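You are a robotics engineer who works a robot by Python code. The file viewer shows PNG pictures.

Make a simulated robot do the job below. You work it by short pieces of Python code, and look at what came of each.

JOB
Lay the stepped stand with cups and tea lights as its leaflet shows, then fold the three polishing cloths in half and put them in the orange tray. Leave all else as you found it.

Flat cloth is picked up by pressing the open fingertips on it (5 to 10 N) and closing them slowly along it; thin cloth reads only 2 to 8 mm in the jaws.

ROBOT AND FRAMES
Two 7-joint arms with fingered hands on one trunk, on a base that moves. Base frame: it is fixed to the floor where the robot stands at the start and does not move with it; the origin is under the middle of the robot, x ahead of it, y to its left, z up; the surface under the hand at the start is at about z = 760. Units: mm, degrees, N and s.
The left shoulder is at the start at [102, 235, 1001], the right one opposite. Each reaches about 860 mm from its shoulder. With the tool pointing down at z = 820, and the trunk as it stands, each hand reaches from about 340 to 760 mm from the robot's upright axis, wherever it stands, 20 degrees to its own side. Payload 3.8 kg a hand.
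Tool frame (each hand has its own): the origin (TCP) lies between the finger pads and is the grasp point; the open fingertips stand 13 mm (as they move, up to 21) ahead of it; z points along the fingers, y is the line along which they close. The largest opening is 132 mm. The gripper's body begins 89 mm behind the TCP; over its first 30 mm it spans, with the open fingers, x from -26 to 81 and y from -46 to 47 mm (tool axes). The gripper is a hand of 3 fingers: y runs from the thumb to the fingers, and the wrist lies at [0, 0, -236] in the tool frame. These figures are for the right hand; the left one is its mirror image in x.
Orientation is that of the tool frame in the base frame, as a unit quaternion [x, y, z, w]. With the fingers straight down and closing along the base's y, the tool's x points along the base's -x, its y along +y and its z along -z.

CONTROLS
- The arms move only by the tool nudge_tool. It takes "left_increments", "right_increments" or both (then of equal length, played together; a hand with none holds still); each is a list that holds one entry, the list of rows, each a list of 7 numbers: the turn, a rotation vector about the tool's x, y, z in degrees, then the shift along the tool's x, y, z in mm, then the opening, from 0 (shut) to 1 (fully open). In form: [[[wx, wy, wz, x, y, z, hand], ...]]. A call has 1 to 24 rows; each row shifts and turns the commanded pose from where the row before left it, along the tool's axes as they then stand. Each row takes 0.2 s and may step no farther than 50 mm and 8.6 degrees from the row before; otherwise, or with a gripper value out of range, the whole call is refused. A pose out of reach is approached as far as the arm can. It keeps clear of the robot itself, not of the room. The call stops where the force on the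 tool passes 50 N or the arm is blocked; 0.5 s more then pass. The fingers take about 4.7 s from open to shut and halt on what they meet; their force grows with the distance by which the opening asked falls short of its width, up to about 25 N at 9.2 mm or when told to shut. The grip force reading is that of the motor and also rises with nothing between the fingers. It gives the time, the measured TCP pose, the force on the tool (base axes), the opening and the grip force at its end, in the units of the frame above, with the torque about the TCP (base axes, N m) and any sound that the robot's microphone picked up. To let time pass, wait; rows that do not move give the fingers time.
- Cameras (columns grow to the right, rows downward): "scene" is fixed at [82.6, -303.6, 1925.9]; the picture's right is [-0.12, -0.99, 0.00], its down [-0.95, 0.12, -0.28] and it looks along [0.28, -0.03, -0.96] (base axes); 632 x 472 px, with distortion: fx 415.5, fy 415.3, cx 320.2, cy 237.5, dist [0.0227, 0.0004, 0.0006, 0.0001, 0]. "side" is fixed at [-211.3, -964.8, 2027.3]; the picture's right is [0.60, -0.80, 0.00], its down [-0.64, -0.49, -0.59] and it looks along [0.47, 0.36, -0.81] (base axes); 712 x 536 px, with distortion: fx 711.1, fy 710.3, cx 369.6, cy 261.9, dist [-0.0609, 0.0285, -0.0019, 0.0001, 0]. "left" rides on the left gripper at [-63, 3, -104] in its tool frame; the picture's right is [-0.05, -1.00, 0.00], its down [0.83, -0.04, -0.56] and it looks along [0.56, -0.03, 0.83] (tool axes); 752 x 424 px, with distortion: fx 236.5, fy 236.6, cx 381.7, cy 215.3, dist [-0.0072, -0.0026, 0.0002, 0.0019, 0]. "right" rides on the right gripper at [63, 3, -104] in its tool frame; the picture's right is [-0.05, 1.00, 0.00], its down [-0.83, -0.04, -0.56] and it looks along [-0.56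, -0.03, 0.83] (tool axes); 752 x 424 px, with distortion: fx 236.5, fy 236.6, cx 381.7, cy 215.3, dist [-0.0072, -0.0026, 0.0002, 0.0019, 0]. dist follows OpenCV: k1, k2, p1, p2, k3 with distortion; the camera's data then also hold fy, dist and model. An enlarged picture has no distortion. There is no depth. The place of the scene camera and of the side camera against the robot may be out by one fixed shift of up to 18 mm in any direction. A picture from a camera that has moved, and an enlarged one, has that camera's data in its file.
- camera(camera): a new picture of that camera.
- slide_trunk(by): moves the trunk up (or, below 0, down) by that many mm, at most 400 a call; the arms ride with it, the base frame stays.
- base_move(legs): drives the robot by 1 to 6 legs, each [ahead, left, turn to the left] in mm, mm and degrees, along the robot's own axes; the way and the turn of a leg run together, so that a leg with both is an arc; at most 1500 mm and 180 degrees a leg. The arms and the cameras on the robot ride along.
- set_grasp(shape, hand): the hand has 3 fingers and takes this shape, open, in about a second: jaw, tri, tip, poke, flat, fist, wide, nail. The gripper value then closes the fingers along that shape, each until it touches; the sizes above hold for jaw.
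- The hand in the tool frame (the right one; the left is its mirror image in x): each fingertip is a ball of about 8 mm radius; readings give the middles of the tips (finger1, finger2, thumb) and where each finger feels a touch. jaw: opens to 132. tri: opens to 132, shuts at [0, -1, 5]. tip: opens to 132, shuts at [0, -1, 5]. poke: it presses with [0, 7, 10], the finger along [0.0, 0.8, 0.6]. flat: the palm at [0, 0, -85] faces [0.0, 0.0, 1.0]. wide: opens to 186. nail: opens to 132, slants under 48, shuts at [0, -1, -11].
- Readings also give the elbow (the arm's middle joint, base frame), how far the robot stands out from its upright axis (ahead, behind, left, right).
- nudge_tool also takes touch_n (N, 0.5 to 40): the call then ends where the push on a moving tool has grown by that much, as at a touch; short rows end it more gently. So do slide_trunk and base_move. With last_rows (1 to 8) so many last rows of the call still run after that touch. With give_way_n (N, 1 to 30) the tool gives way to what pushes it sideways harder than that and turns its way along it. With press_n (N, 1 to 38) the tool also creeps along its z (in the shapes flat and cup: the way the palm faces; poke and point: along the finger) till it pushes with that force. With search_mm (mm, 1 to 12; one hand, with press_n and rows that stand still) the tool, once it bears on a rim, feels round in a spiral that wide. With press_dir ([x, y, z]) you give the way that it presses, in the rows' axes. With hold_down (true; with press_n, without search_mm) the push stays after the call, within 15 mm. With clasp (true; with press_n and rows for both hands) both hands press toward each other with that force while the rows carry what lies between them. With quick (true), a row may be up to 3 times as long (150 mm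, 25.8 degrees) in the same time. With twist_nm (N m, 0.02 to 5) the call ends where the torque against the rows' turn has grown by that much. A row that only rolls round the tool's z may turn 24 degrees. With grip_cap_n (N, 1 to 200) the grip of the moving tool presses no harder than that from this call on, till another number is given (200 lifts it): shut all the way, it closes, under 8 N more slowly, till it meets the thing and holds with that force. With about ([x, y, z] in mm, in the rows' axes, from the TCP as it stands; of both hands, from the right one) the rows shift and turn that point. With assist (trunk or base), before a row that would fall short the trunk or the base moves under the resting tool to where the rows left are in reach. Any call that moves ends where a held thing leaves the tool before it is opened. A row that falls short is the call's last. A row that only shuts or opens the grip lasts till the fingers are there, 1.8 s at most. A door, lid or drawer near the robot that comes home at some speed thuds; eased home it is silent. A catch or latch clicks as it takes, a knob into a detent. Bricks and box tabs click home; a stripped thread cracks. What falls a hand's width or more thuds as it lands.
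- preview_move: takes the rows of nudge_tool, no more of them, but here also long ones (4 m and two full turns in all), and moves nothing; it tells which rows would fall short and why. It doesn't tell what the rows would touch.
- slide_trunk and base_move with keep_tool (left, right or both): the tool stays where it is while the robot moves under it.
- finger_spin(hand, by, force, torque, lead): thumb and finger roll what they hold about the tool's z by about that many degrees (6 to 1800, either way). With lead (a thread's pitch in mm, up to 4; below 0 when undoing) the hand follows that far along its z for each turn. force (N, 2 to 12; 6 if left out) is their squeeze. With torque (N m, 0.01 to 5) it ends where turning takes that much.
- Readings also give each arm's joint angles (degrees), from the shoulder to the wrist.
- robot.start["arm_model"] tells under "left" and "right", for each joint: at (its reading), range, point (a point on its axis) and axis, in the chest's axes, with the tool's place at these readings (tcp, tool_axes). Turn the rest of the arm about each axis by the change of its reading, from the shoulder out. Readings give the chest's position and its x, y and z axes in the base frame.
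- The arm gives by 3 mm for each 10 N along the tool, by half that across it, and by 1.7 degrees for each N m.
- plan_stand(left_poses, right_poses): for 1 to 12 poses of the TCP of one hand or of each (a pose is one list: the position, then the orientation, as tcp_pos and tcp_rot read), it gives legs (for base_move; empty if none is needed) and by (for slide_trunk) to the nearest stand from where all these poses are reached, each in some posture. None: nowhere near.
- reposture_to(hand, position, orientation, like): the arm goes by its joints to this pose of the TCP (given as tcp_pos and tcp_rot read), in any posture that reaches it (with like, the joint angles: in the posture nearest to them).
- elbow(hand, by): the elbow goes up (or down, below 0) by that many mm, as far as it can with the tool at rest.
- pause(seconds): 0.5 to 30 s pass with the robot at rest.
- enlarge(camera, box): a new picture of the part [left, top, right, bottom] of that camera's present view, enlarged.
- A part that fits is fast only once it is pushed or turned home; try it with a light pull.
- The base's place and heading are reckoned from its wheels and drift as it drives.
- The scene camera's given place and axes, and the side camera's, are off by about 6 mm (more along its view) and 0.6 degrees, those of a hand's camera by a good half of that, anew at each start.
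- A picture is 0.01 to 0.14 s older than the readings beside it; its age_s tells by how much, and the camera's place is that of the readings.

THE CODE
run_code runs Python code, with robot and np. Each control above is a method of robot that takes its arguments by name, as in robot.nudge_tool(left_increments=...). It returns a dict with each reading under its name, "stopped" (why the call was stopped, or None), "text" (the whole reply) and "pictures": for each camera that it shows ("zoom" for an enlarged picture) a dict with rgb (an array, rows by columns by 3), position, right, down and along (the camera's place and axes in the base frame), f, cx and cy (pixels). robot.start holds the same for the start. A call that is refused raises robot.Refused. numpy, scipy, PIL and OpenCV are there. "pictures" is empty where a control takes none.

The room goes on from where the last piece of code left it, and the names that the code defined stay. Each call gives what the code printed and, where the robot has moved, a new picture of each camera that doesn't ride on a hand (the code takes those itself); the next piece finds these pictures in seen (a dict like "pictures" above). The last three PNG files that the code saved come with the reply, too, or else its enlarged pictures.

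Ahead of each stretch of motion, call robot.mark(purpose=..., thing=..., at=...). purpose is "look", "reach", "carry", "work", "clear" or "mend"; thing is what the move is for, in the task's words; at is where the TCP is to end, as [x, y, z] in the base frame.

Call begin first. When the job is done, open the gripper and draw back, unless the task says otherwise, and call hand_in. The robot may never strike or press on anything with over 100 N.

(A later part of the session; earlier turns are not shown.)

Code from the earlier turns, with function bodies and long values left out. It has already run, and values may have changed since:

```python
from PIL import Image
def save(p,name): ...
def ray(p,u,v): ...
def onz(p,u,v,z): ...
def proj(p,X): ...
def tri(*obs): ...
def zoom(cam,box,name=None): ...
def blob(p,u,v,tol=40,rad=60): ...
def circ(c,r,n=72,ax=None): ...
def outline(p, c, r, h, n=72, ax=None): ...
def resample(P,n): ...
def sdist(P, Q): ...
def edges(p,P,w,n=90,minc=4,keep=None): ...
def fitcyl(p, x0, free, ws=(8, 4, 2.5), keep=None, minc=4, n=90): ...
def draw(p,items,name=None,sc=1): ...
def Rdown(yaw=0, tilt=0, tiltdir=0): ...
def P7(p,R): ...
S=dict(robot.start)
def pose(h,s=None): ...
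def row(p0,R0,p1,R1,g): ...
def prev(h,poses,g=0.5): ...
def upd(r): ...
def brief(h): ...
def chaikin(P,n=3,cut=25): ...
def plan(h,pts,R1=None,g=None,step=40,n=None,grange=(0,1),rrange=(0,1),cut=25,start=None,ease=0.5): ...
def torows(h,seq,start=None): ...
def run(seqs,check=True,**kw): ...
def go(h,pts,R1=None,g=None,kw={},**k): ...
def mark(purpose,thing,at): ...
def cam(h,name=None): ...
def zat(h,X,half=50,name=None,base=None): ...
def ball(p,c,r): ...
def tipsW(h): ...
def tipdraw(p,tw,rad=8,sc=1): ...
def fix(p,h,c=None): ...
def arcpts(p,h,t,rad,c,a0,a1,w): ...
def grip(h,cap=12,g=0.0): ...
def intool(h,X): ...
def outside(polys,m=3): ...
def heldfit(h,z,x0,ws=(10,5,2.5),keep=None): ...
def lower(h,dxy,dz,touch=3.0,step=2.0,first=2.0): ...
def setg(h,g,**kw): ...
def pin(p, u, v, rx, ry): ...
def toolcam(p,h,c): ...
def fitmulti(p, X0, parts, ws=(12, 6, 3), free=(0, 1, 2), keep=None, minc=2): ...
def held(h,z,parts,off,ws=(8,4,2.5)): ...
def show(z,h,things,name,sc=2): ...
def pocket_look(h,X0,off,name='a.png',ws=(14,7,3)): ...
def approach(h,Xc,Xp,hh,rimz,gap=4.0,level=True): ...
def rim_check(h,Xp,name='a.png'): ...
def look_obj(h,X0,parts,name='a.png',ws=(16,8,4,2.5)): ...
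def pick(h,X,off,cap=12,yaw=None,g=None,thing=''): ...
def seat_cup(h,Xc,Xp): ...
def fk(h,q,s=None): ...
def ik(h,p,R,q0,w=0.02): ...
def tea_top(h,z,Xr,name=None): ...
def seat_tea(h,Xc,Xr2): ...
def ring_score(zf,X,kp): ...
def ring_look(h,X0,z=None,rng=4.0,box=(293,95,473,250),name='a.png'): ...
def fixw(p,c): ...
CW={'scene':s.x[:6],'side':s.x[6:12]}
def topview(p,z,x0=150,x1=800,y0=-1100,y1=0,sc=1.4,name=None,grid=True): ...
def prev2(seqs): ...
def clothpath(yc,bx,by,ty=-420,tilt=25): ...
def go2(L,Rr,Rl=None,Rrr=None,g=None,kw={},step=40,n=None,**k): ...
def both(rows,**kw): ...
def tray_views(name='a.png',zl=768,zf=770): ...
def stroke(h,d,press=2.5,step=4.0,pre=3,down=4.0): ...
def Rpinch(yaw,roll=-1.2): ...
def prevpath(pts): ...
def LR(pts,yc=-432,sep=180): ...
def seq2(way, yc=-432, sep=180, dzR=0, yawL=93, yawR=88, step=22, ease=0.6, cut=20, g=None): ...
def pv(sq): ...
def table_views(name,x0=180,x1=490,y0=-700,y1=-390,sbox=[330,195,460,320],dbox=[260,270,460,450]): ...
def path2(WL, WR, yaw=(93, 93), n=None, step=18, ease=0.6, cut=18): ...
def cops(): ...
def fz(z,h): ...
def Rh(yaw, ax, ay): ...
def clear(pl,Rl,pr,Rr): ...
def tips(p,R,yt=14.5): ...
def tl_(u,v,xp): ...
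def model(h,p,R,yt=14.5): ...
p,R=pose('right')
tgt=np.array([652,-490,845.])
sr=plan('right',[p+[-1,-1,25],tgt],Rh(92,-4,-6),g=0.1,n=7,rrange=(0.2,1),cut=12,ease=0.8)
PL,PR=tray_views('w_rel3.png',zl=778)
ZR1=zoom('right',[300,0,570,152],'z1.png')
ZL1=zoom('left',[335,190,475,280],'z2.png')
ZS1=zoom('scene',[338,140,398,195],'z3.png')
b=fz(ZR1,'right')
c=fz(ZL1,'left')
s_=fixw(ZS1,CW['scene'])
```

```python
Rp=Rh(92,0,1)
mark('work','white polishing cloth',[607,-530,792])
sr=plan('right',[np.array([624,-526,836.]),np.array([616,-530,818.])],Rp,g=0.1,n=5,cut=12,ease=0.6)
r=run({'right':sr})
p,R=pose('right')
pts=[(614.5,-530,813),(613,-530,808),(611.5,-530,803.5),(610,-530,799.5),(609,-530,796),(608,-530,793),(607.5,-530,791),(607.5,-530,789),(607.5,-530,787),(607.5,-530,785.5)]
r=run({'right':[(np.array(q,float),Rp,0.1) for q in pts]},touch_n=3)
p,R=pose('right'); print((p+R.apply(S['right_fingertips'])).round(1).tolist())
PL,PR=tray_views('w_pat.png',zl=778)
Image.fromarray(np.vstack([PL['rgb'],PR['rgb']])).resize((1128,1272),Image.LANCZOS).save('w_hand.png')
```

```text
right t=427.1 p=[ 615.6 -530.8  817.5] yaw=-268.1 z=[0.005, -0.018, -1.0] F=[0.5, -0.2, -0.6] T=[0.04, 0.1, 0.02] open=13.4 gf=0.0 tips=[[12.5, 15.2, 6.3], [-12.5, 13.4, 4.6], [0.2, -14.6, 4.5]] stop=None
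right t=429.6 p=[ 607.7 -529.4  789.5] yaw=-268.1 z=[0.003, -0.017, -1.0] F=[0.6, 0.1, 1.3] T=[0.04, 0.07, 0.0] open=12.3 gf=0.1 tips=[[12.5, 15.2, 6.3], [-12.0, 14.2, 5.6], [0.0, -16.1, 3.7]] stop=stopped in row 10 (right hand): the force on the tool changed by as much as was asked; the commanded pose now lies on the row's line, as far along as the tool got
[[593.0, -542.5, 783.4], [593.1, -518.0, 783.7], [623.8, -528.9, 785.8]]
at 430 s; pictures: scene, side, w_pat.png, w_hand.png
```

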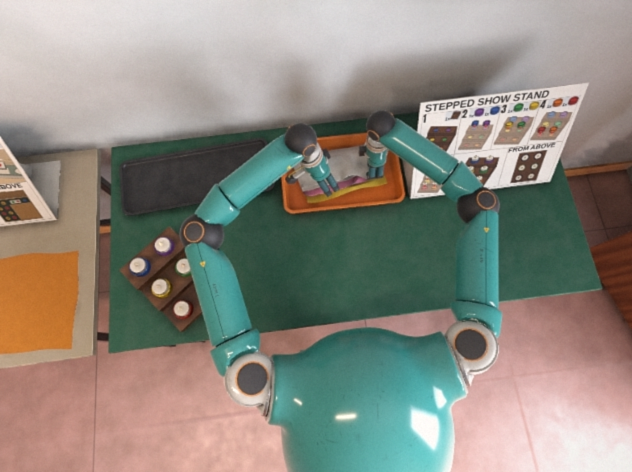

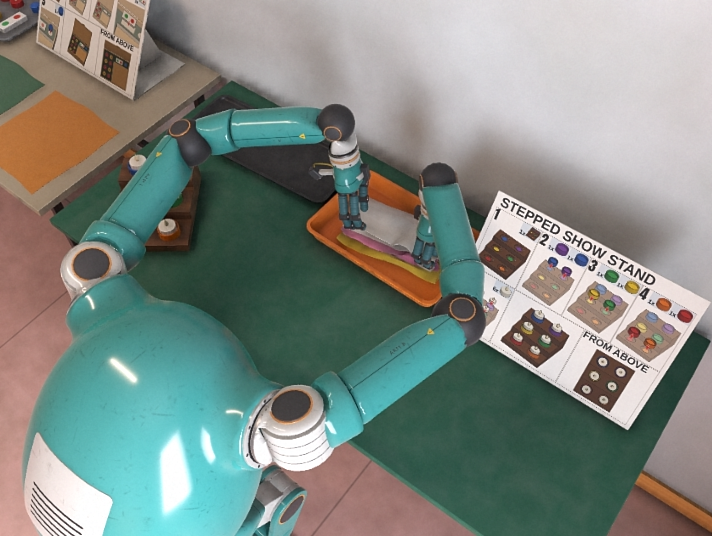

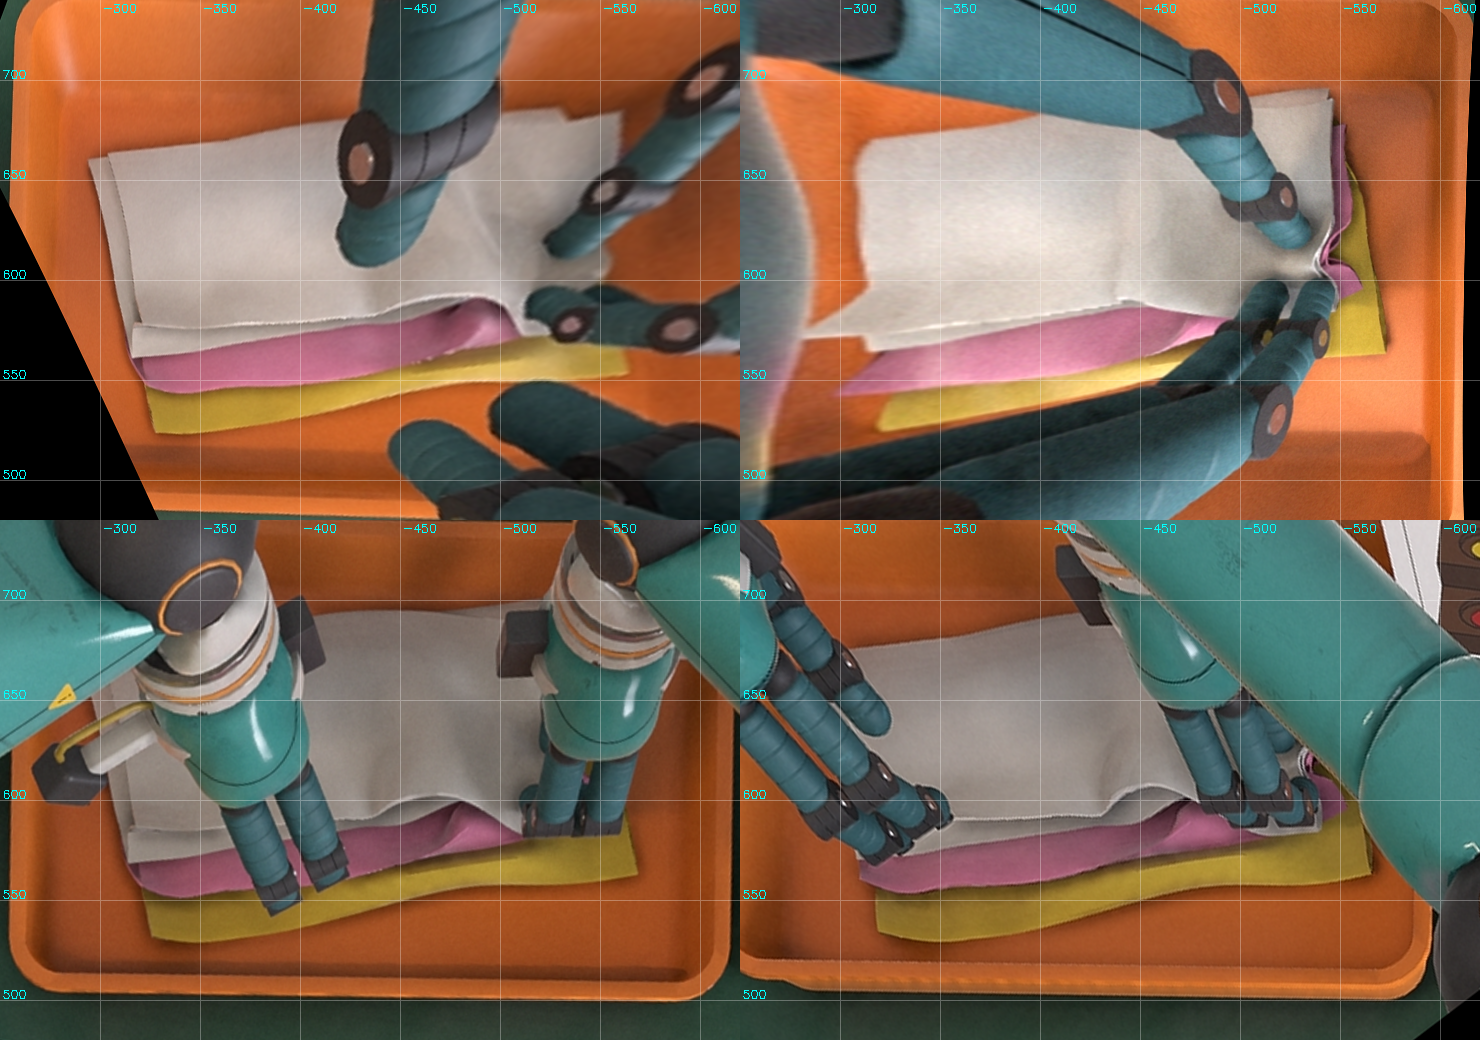

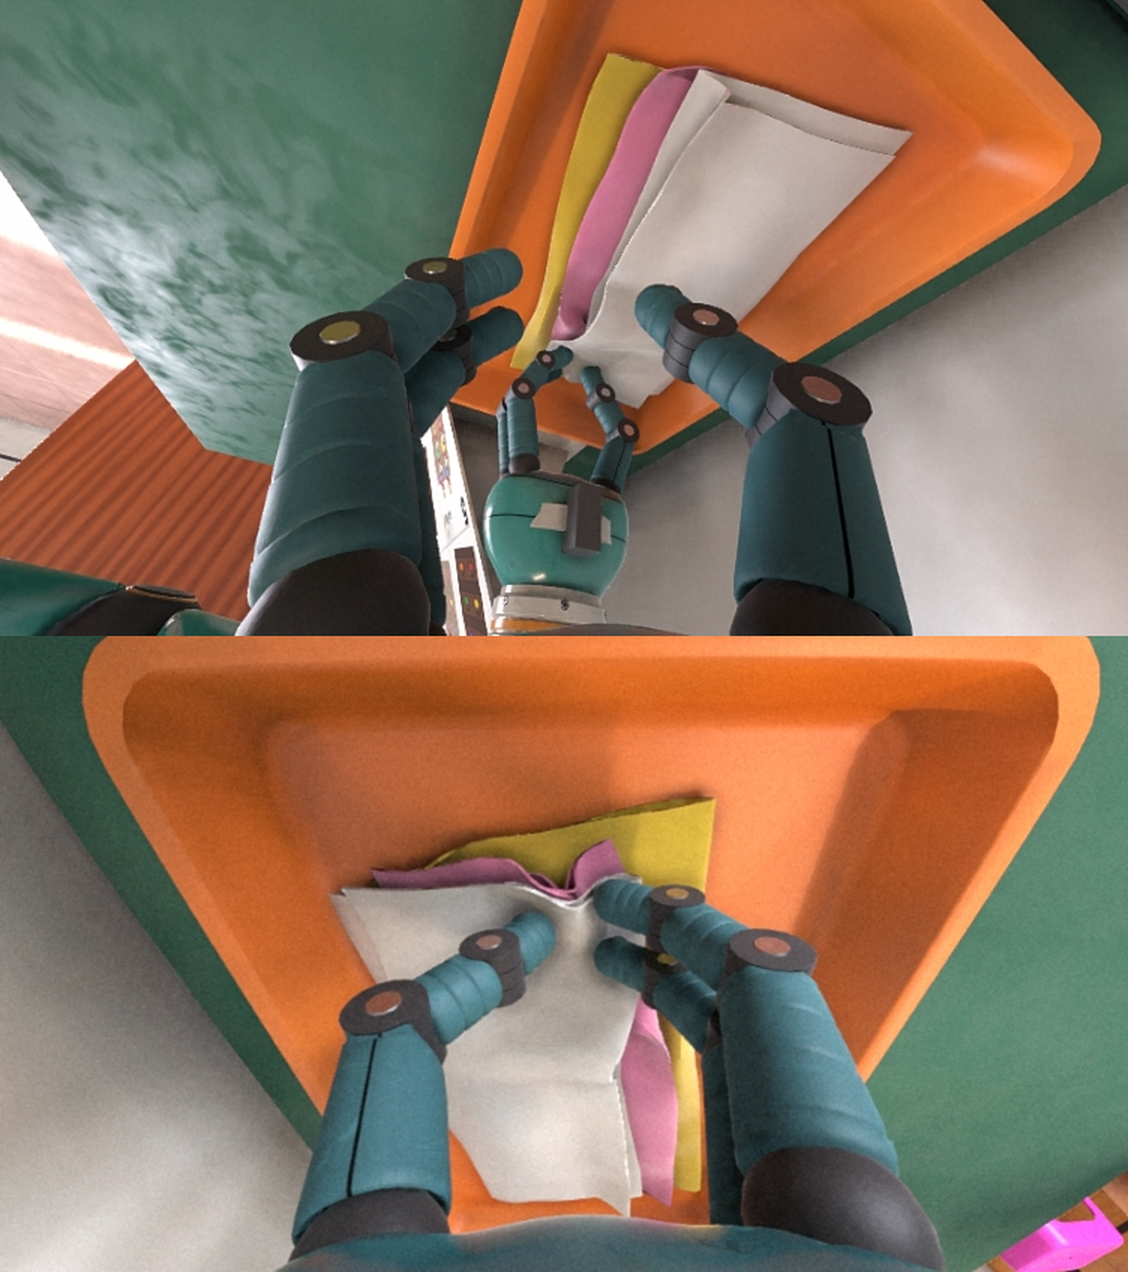

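```python
p,R=pose('right')
tgt=np.array([590,-520,865.])
mark('clear','white polishing cloth',tgt)
sr=plan('right',[p+[-1,0,35],tgt],Rh(92,0,0),g=0.3,n=8,grange=(0.5,1),cut=12,ease=0.9)
r=run({'right':sr})
PL,PR=tray_views('w_rel4.png',zl=778)
Image.fromarray(np.vstack([PL['rgb'],PR['rgb']])).resize((1128,1272),Image.LANCZOS).save('w_hand.png')
```

```text
right t=431.8 p=[ 590.9 -520.1  864.2] yaw=-268.1 z=[-0.004, -0.007, -1.0] F=[0.3, -0.3, -0.7] T=[0.06, 0.06, 0.01] open=39.8 gf=0.0 tips=[[12.4, 27.1, 5.8], [-11.2, 28.1, 5.2], [-0.5, -29.8, 3.7]] stop=None
at 432 s; pictures: scene, side, w_rel4.png, w_hand.png
```

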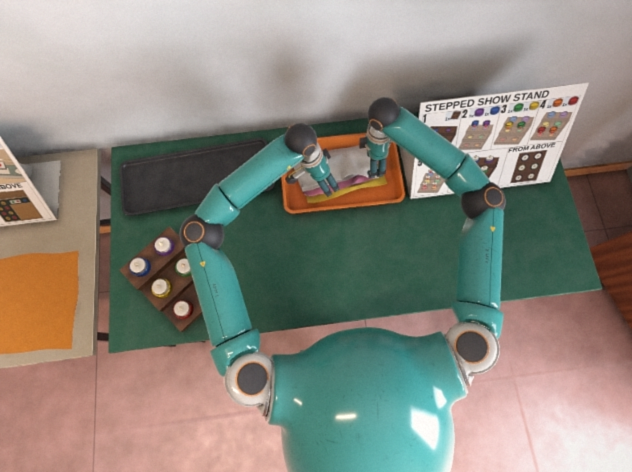

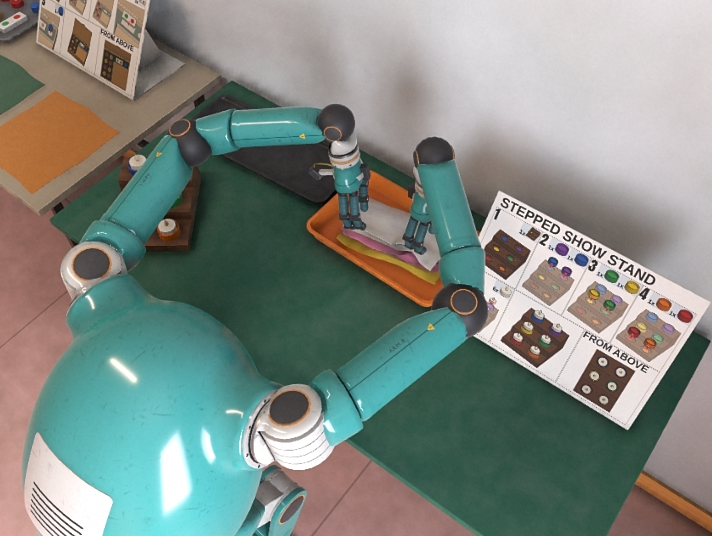

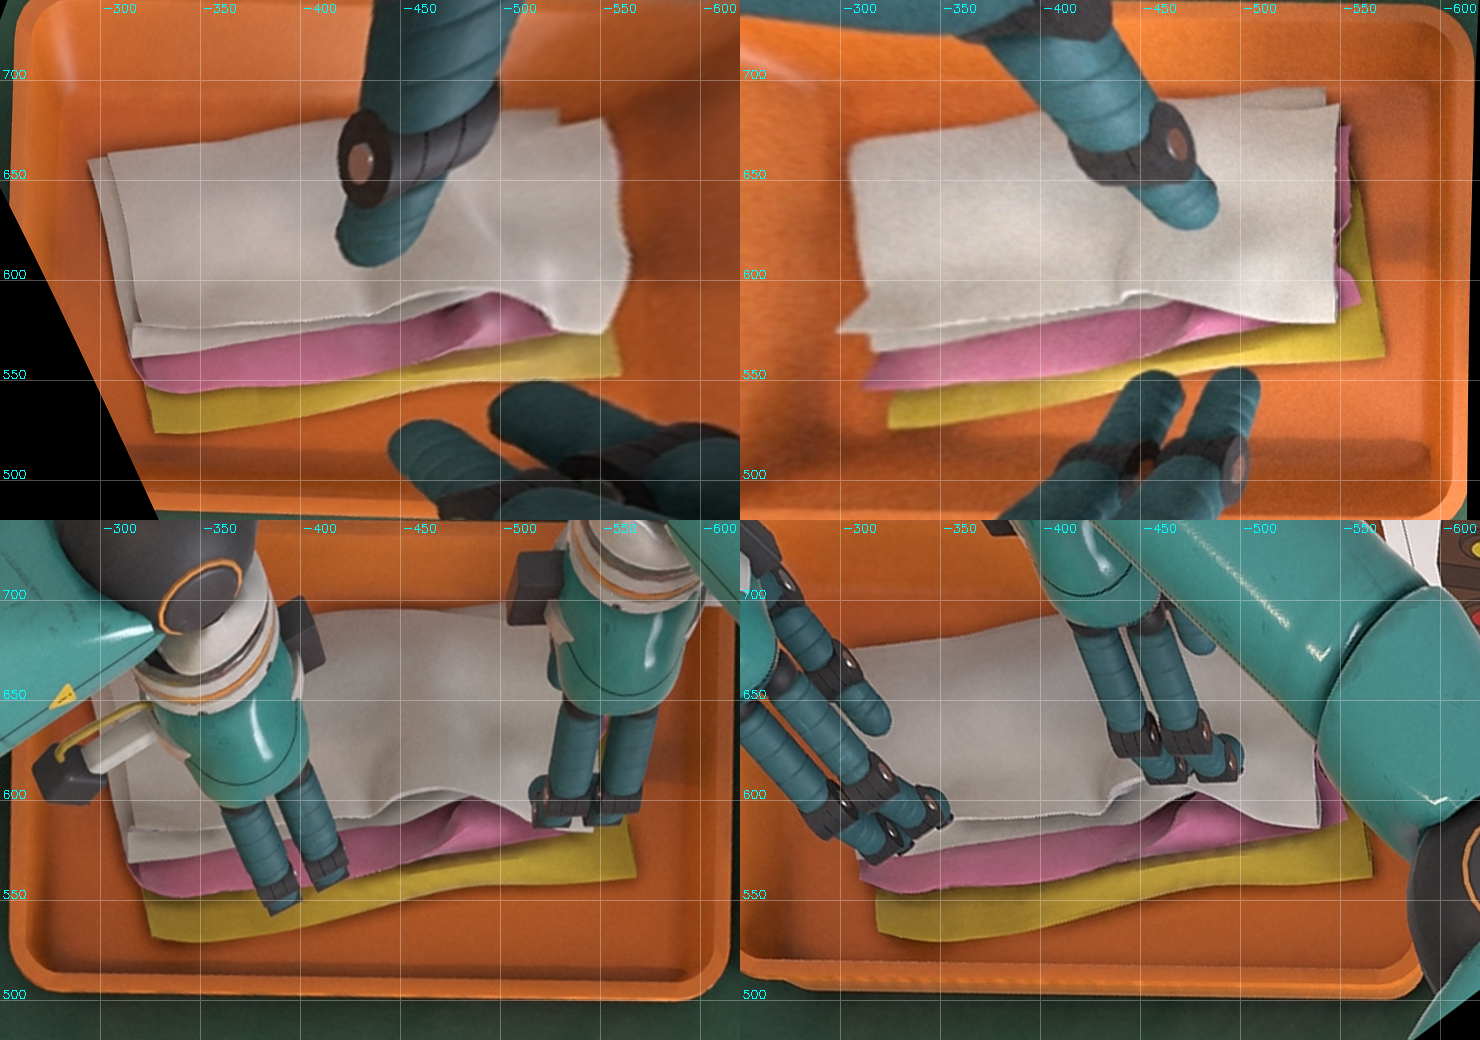

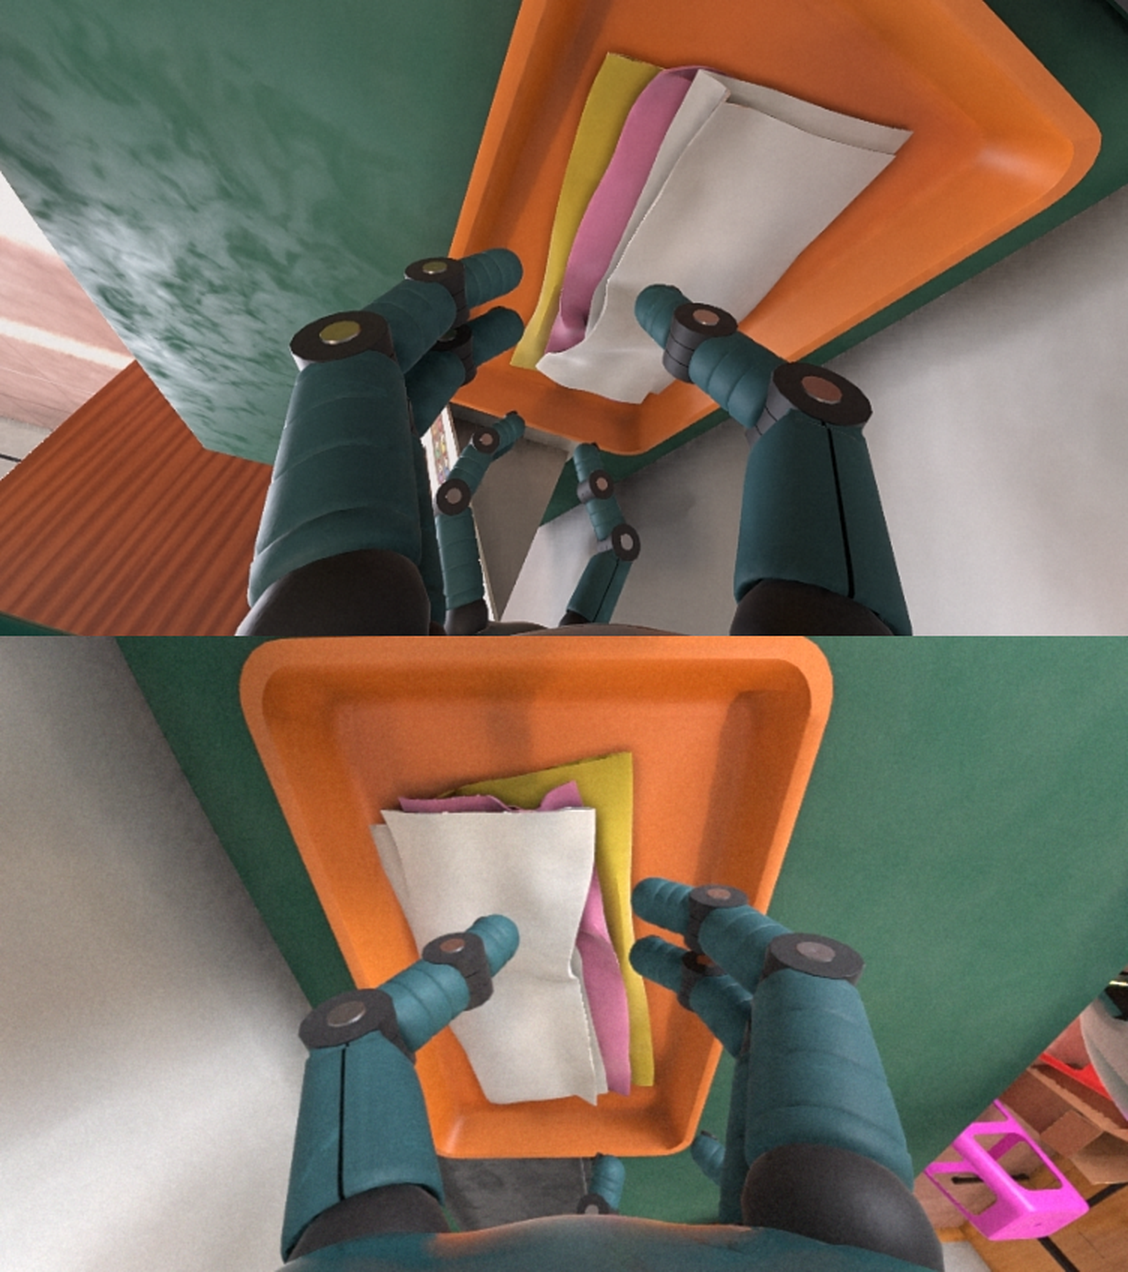

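```python
tL=np.array([420,-285,940.]); tR=np.array([420,-520,940.])
mark('clear','polishing cloths',tL)
sq={'left':plan('left',[np.array([505,-345,920.]),tL],Rh(92,0,0),g=1.0,n=14,grange=(0,0.5),ease=0.7),
    'right':plan('right',[np.array([535,-520,915.]),tR],Rh(88,0,0),g=1.0,n=14,grange=(0,0.5),ease=0.7)}
print([round(clear(a[0],a[1],b[0],b[1]),0) for a,b in zip(sq['left'],sq['right'])])
r=run(sq)
Zs=zoom('scene',[268,110,418,222],'f_tray.png')
Zd=zoom('side',[295,150,490,315],'f_tray_side.png')
```

```text
[np.float64(41.0), np.float64(43.0), np.float64(45.0), np.float64(48.0), np.float64(51.0), np.float64(55.0), np.float64(60.0), np.float64(65.0), np.float64(70.0), np.float64(74.0), np.float64(79.0), np.float64(82.0), np.float64(85.0), np.float64(87.0)]
left t=435.1 p=[ 419.8 -285.1  940.1] yaw=-267.9 z=[0.004, -0.001, -1.0] F=[0.5, 0.5, 0.1] T=[-0.07, 0.06, -0.01] open=131.9 gf=0.1 tips=[[-12.4, 73.6, 5.9], [12.2, 74.1, 5.3], [-0.5, -75.0, 4.0]] stop=None
right t=435.1 p=[ 419.4 -520.2  940.4] yaw=87.9 z=[-0.004, 0.001, -1.0] F=[0.5, -0.7, -0.8] T=[0.11, 0.09, 0.01] open=131.6 gf=0.0 tips=[[12.1, 72.6, 6.2], [-12.3, 74.4, 5.4], [0.3, -75.3, 4.3]] stop=None
at 435 s; pictures: scene, side, f_tray.png, f_tray_side.png
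```

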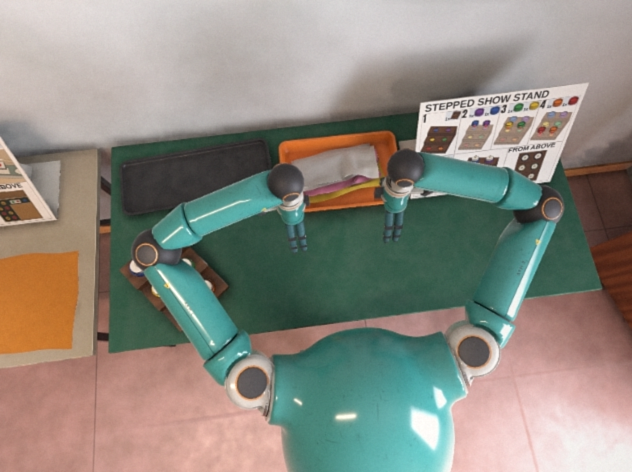

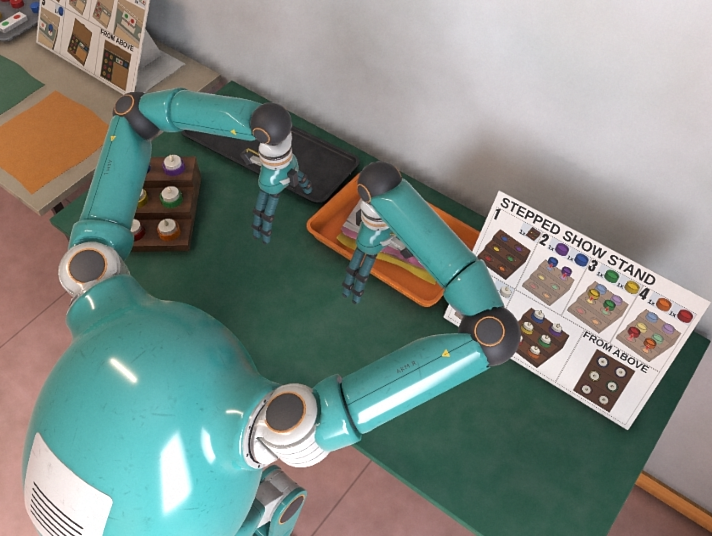

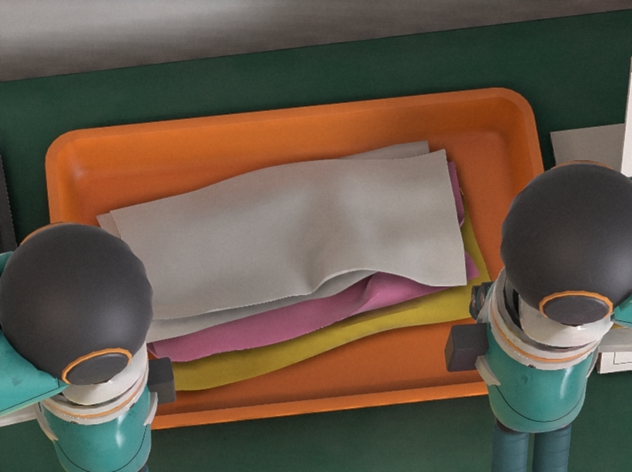

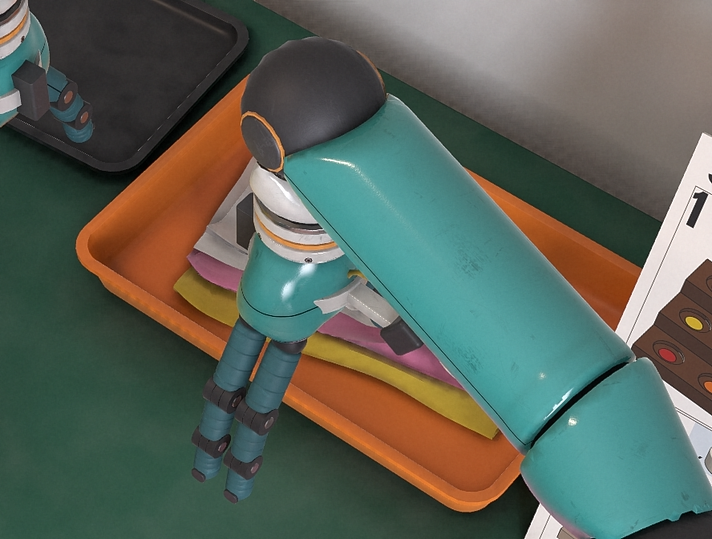

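```python
PL=cam('left'); PR=cam('right')
Image.fromarray(np.vstack([PL['rgb'],PR['rgb']])).resize((1128,1272),Image.LANCZOS).save('f_hand.png')
a=zoom('side',[105,135,225,260],'f_stand.png'); b=zoom('scene',[110,220,240,335],'f_stand2.png')
print(S['left_elbow'],S['right_elbow'])
```

```text
[336.9, -7.1, 1103.1] [328.0, -796.1, 1101.9]
at 435 s; pictures: f_hand.png, f_stand.png, f_stand2.png
```

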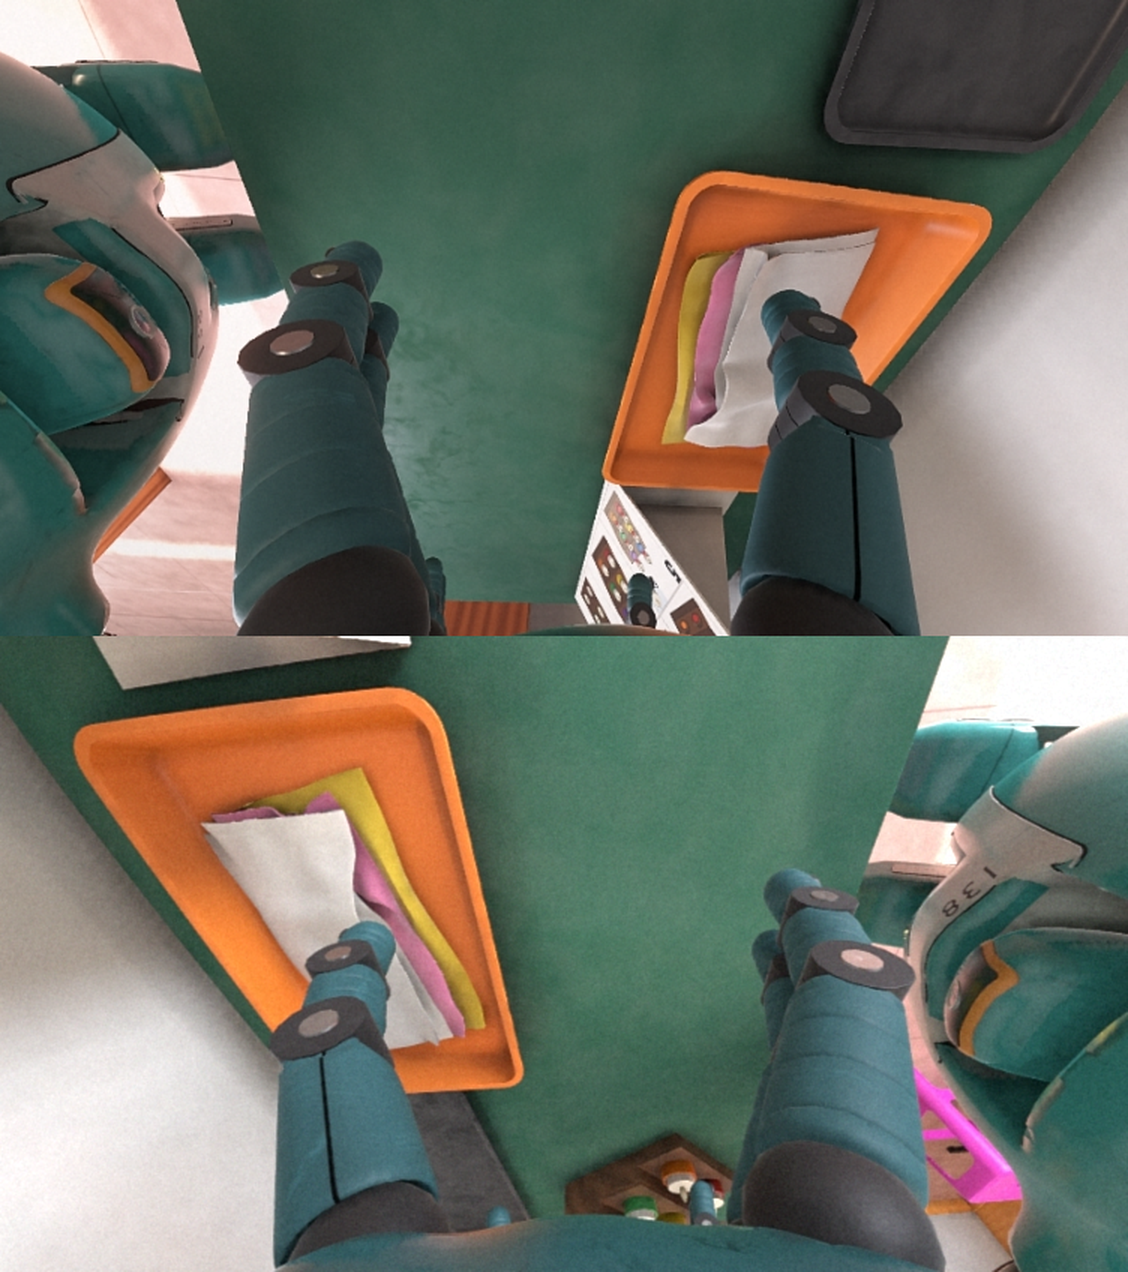

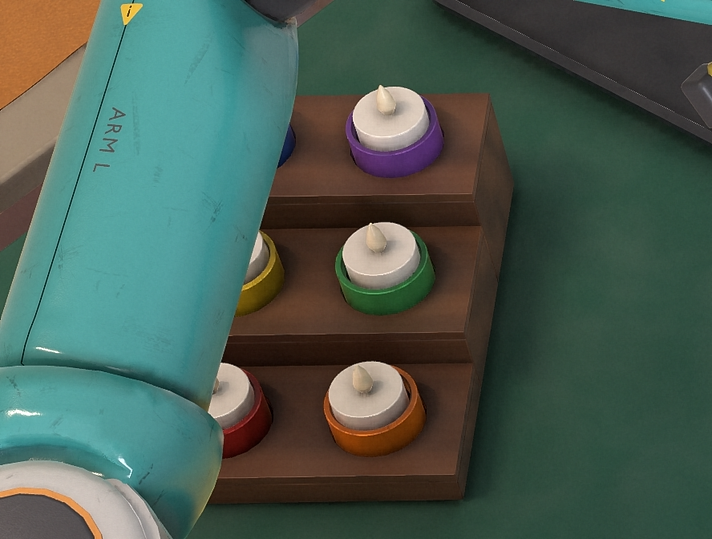

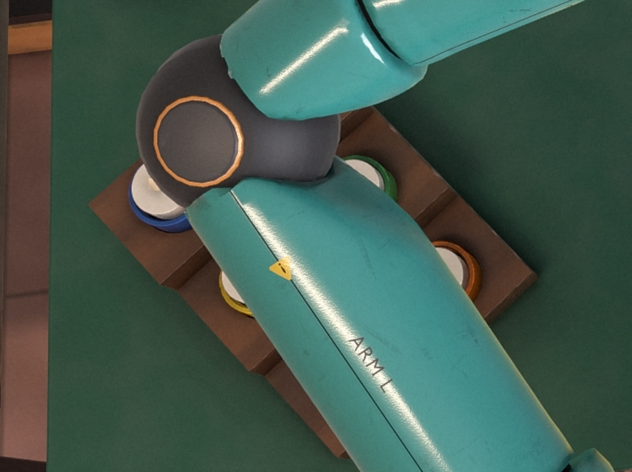

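Request:
hand_in()

```text
Handed in.
```

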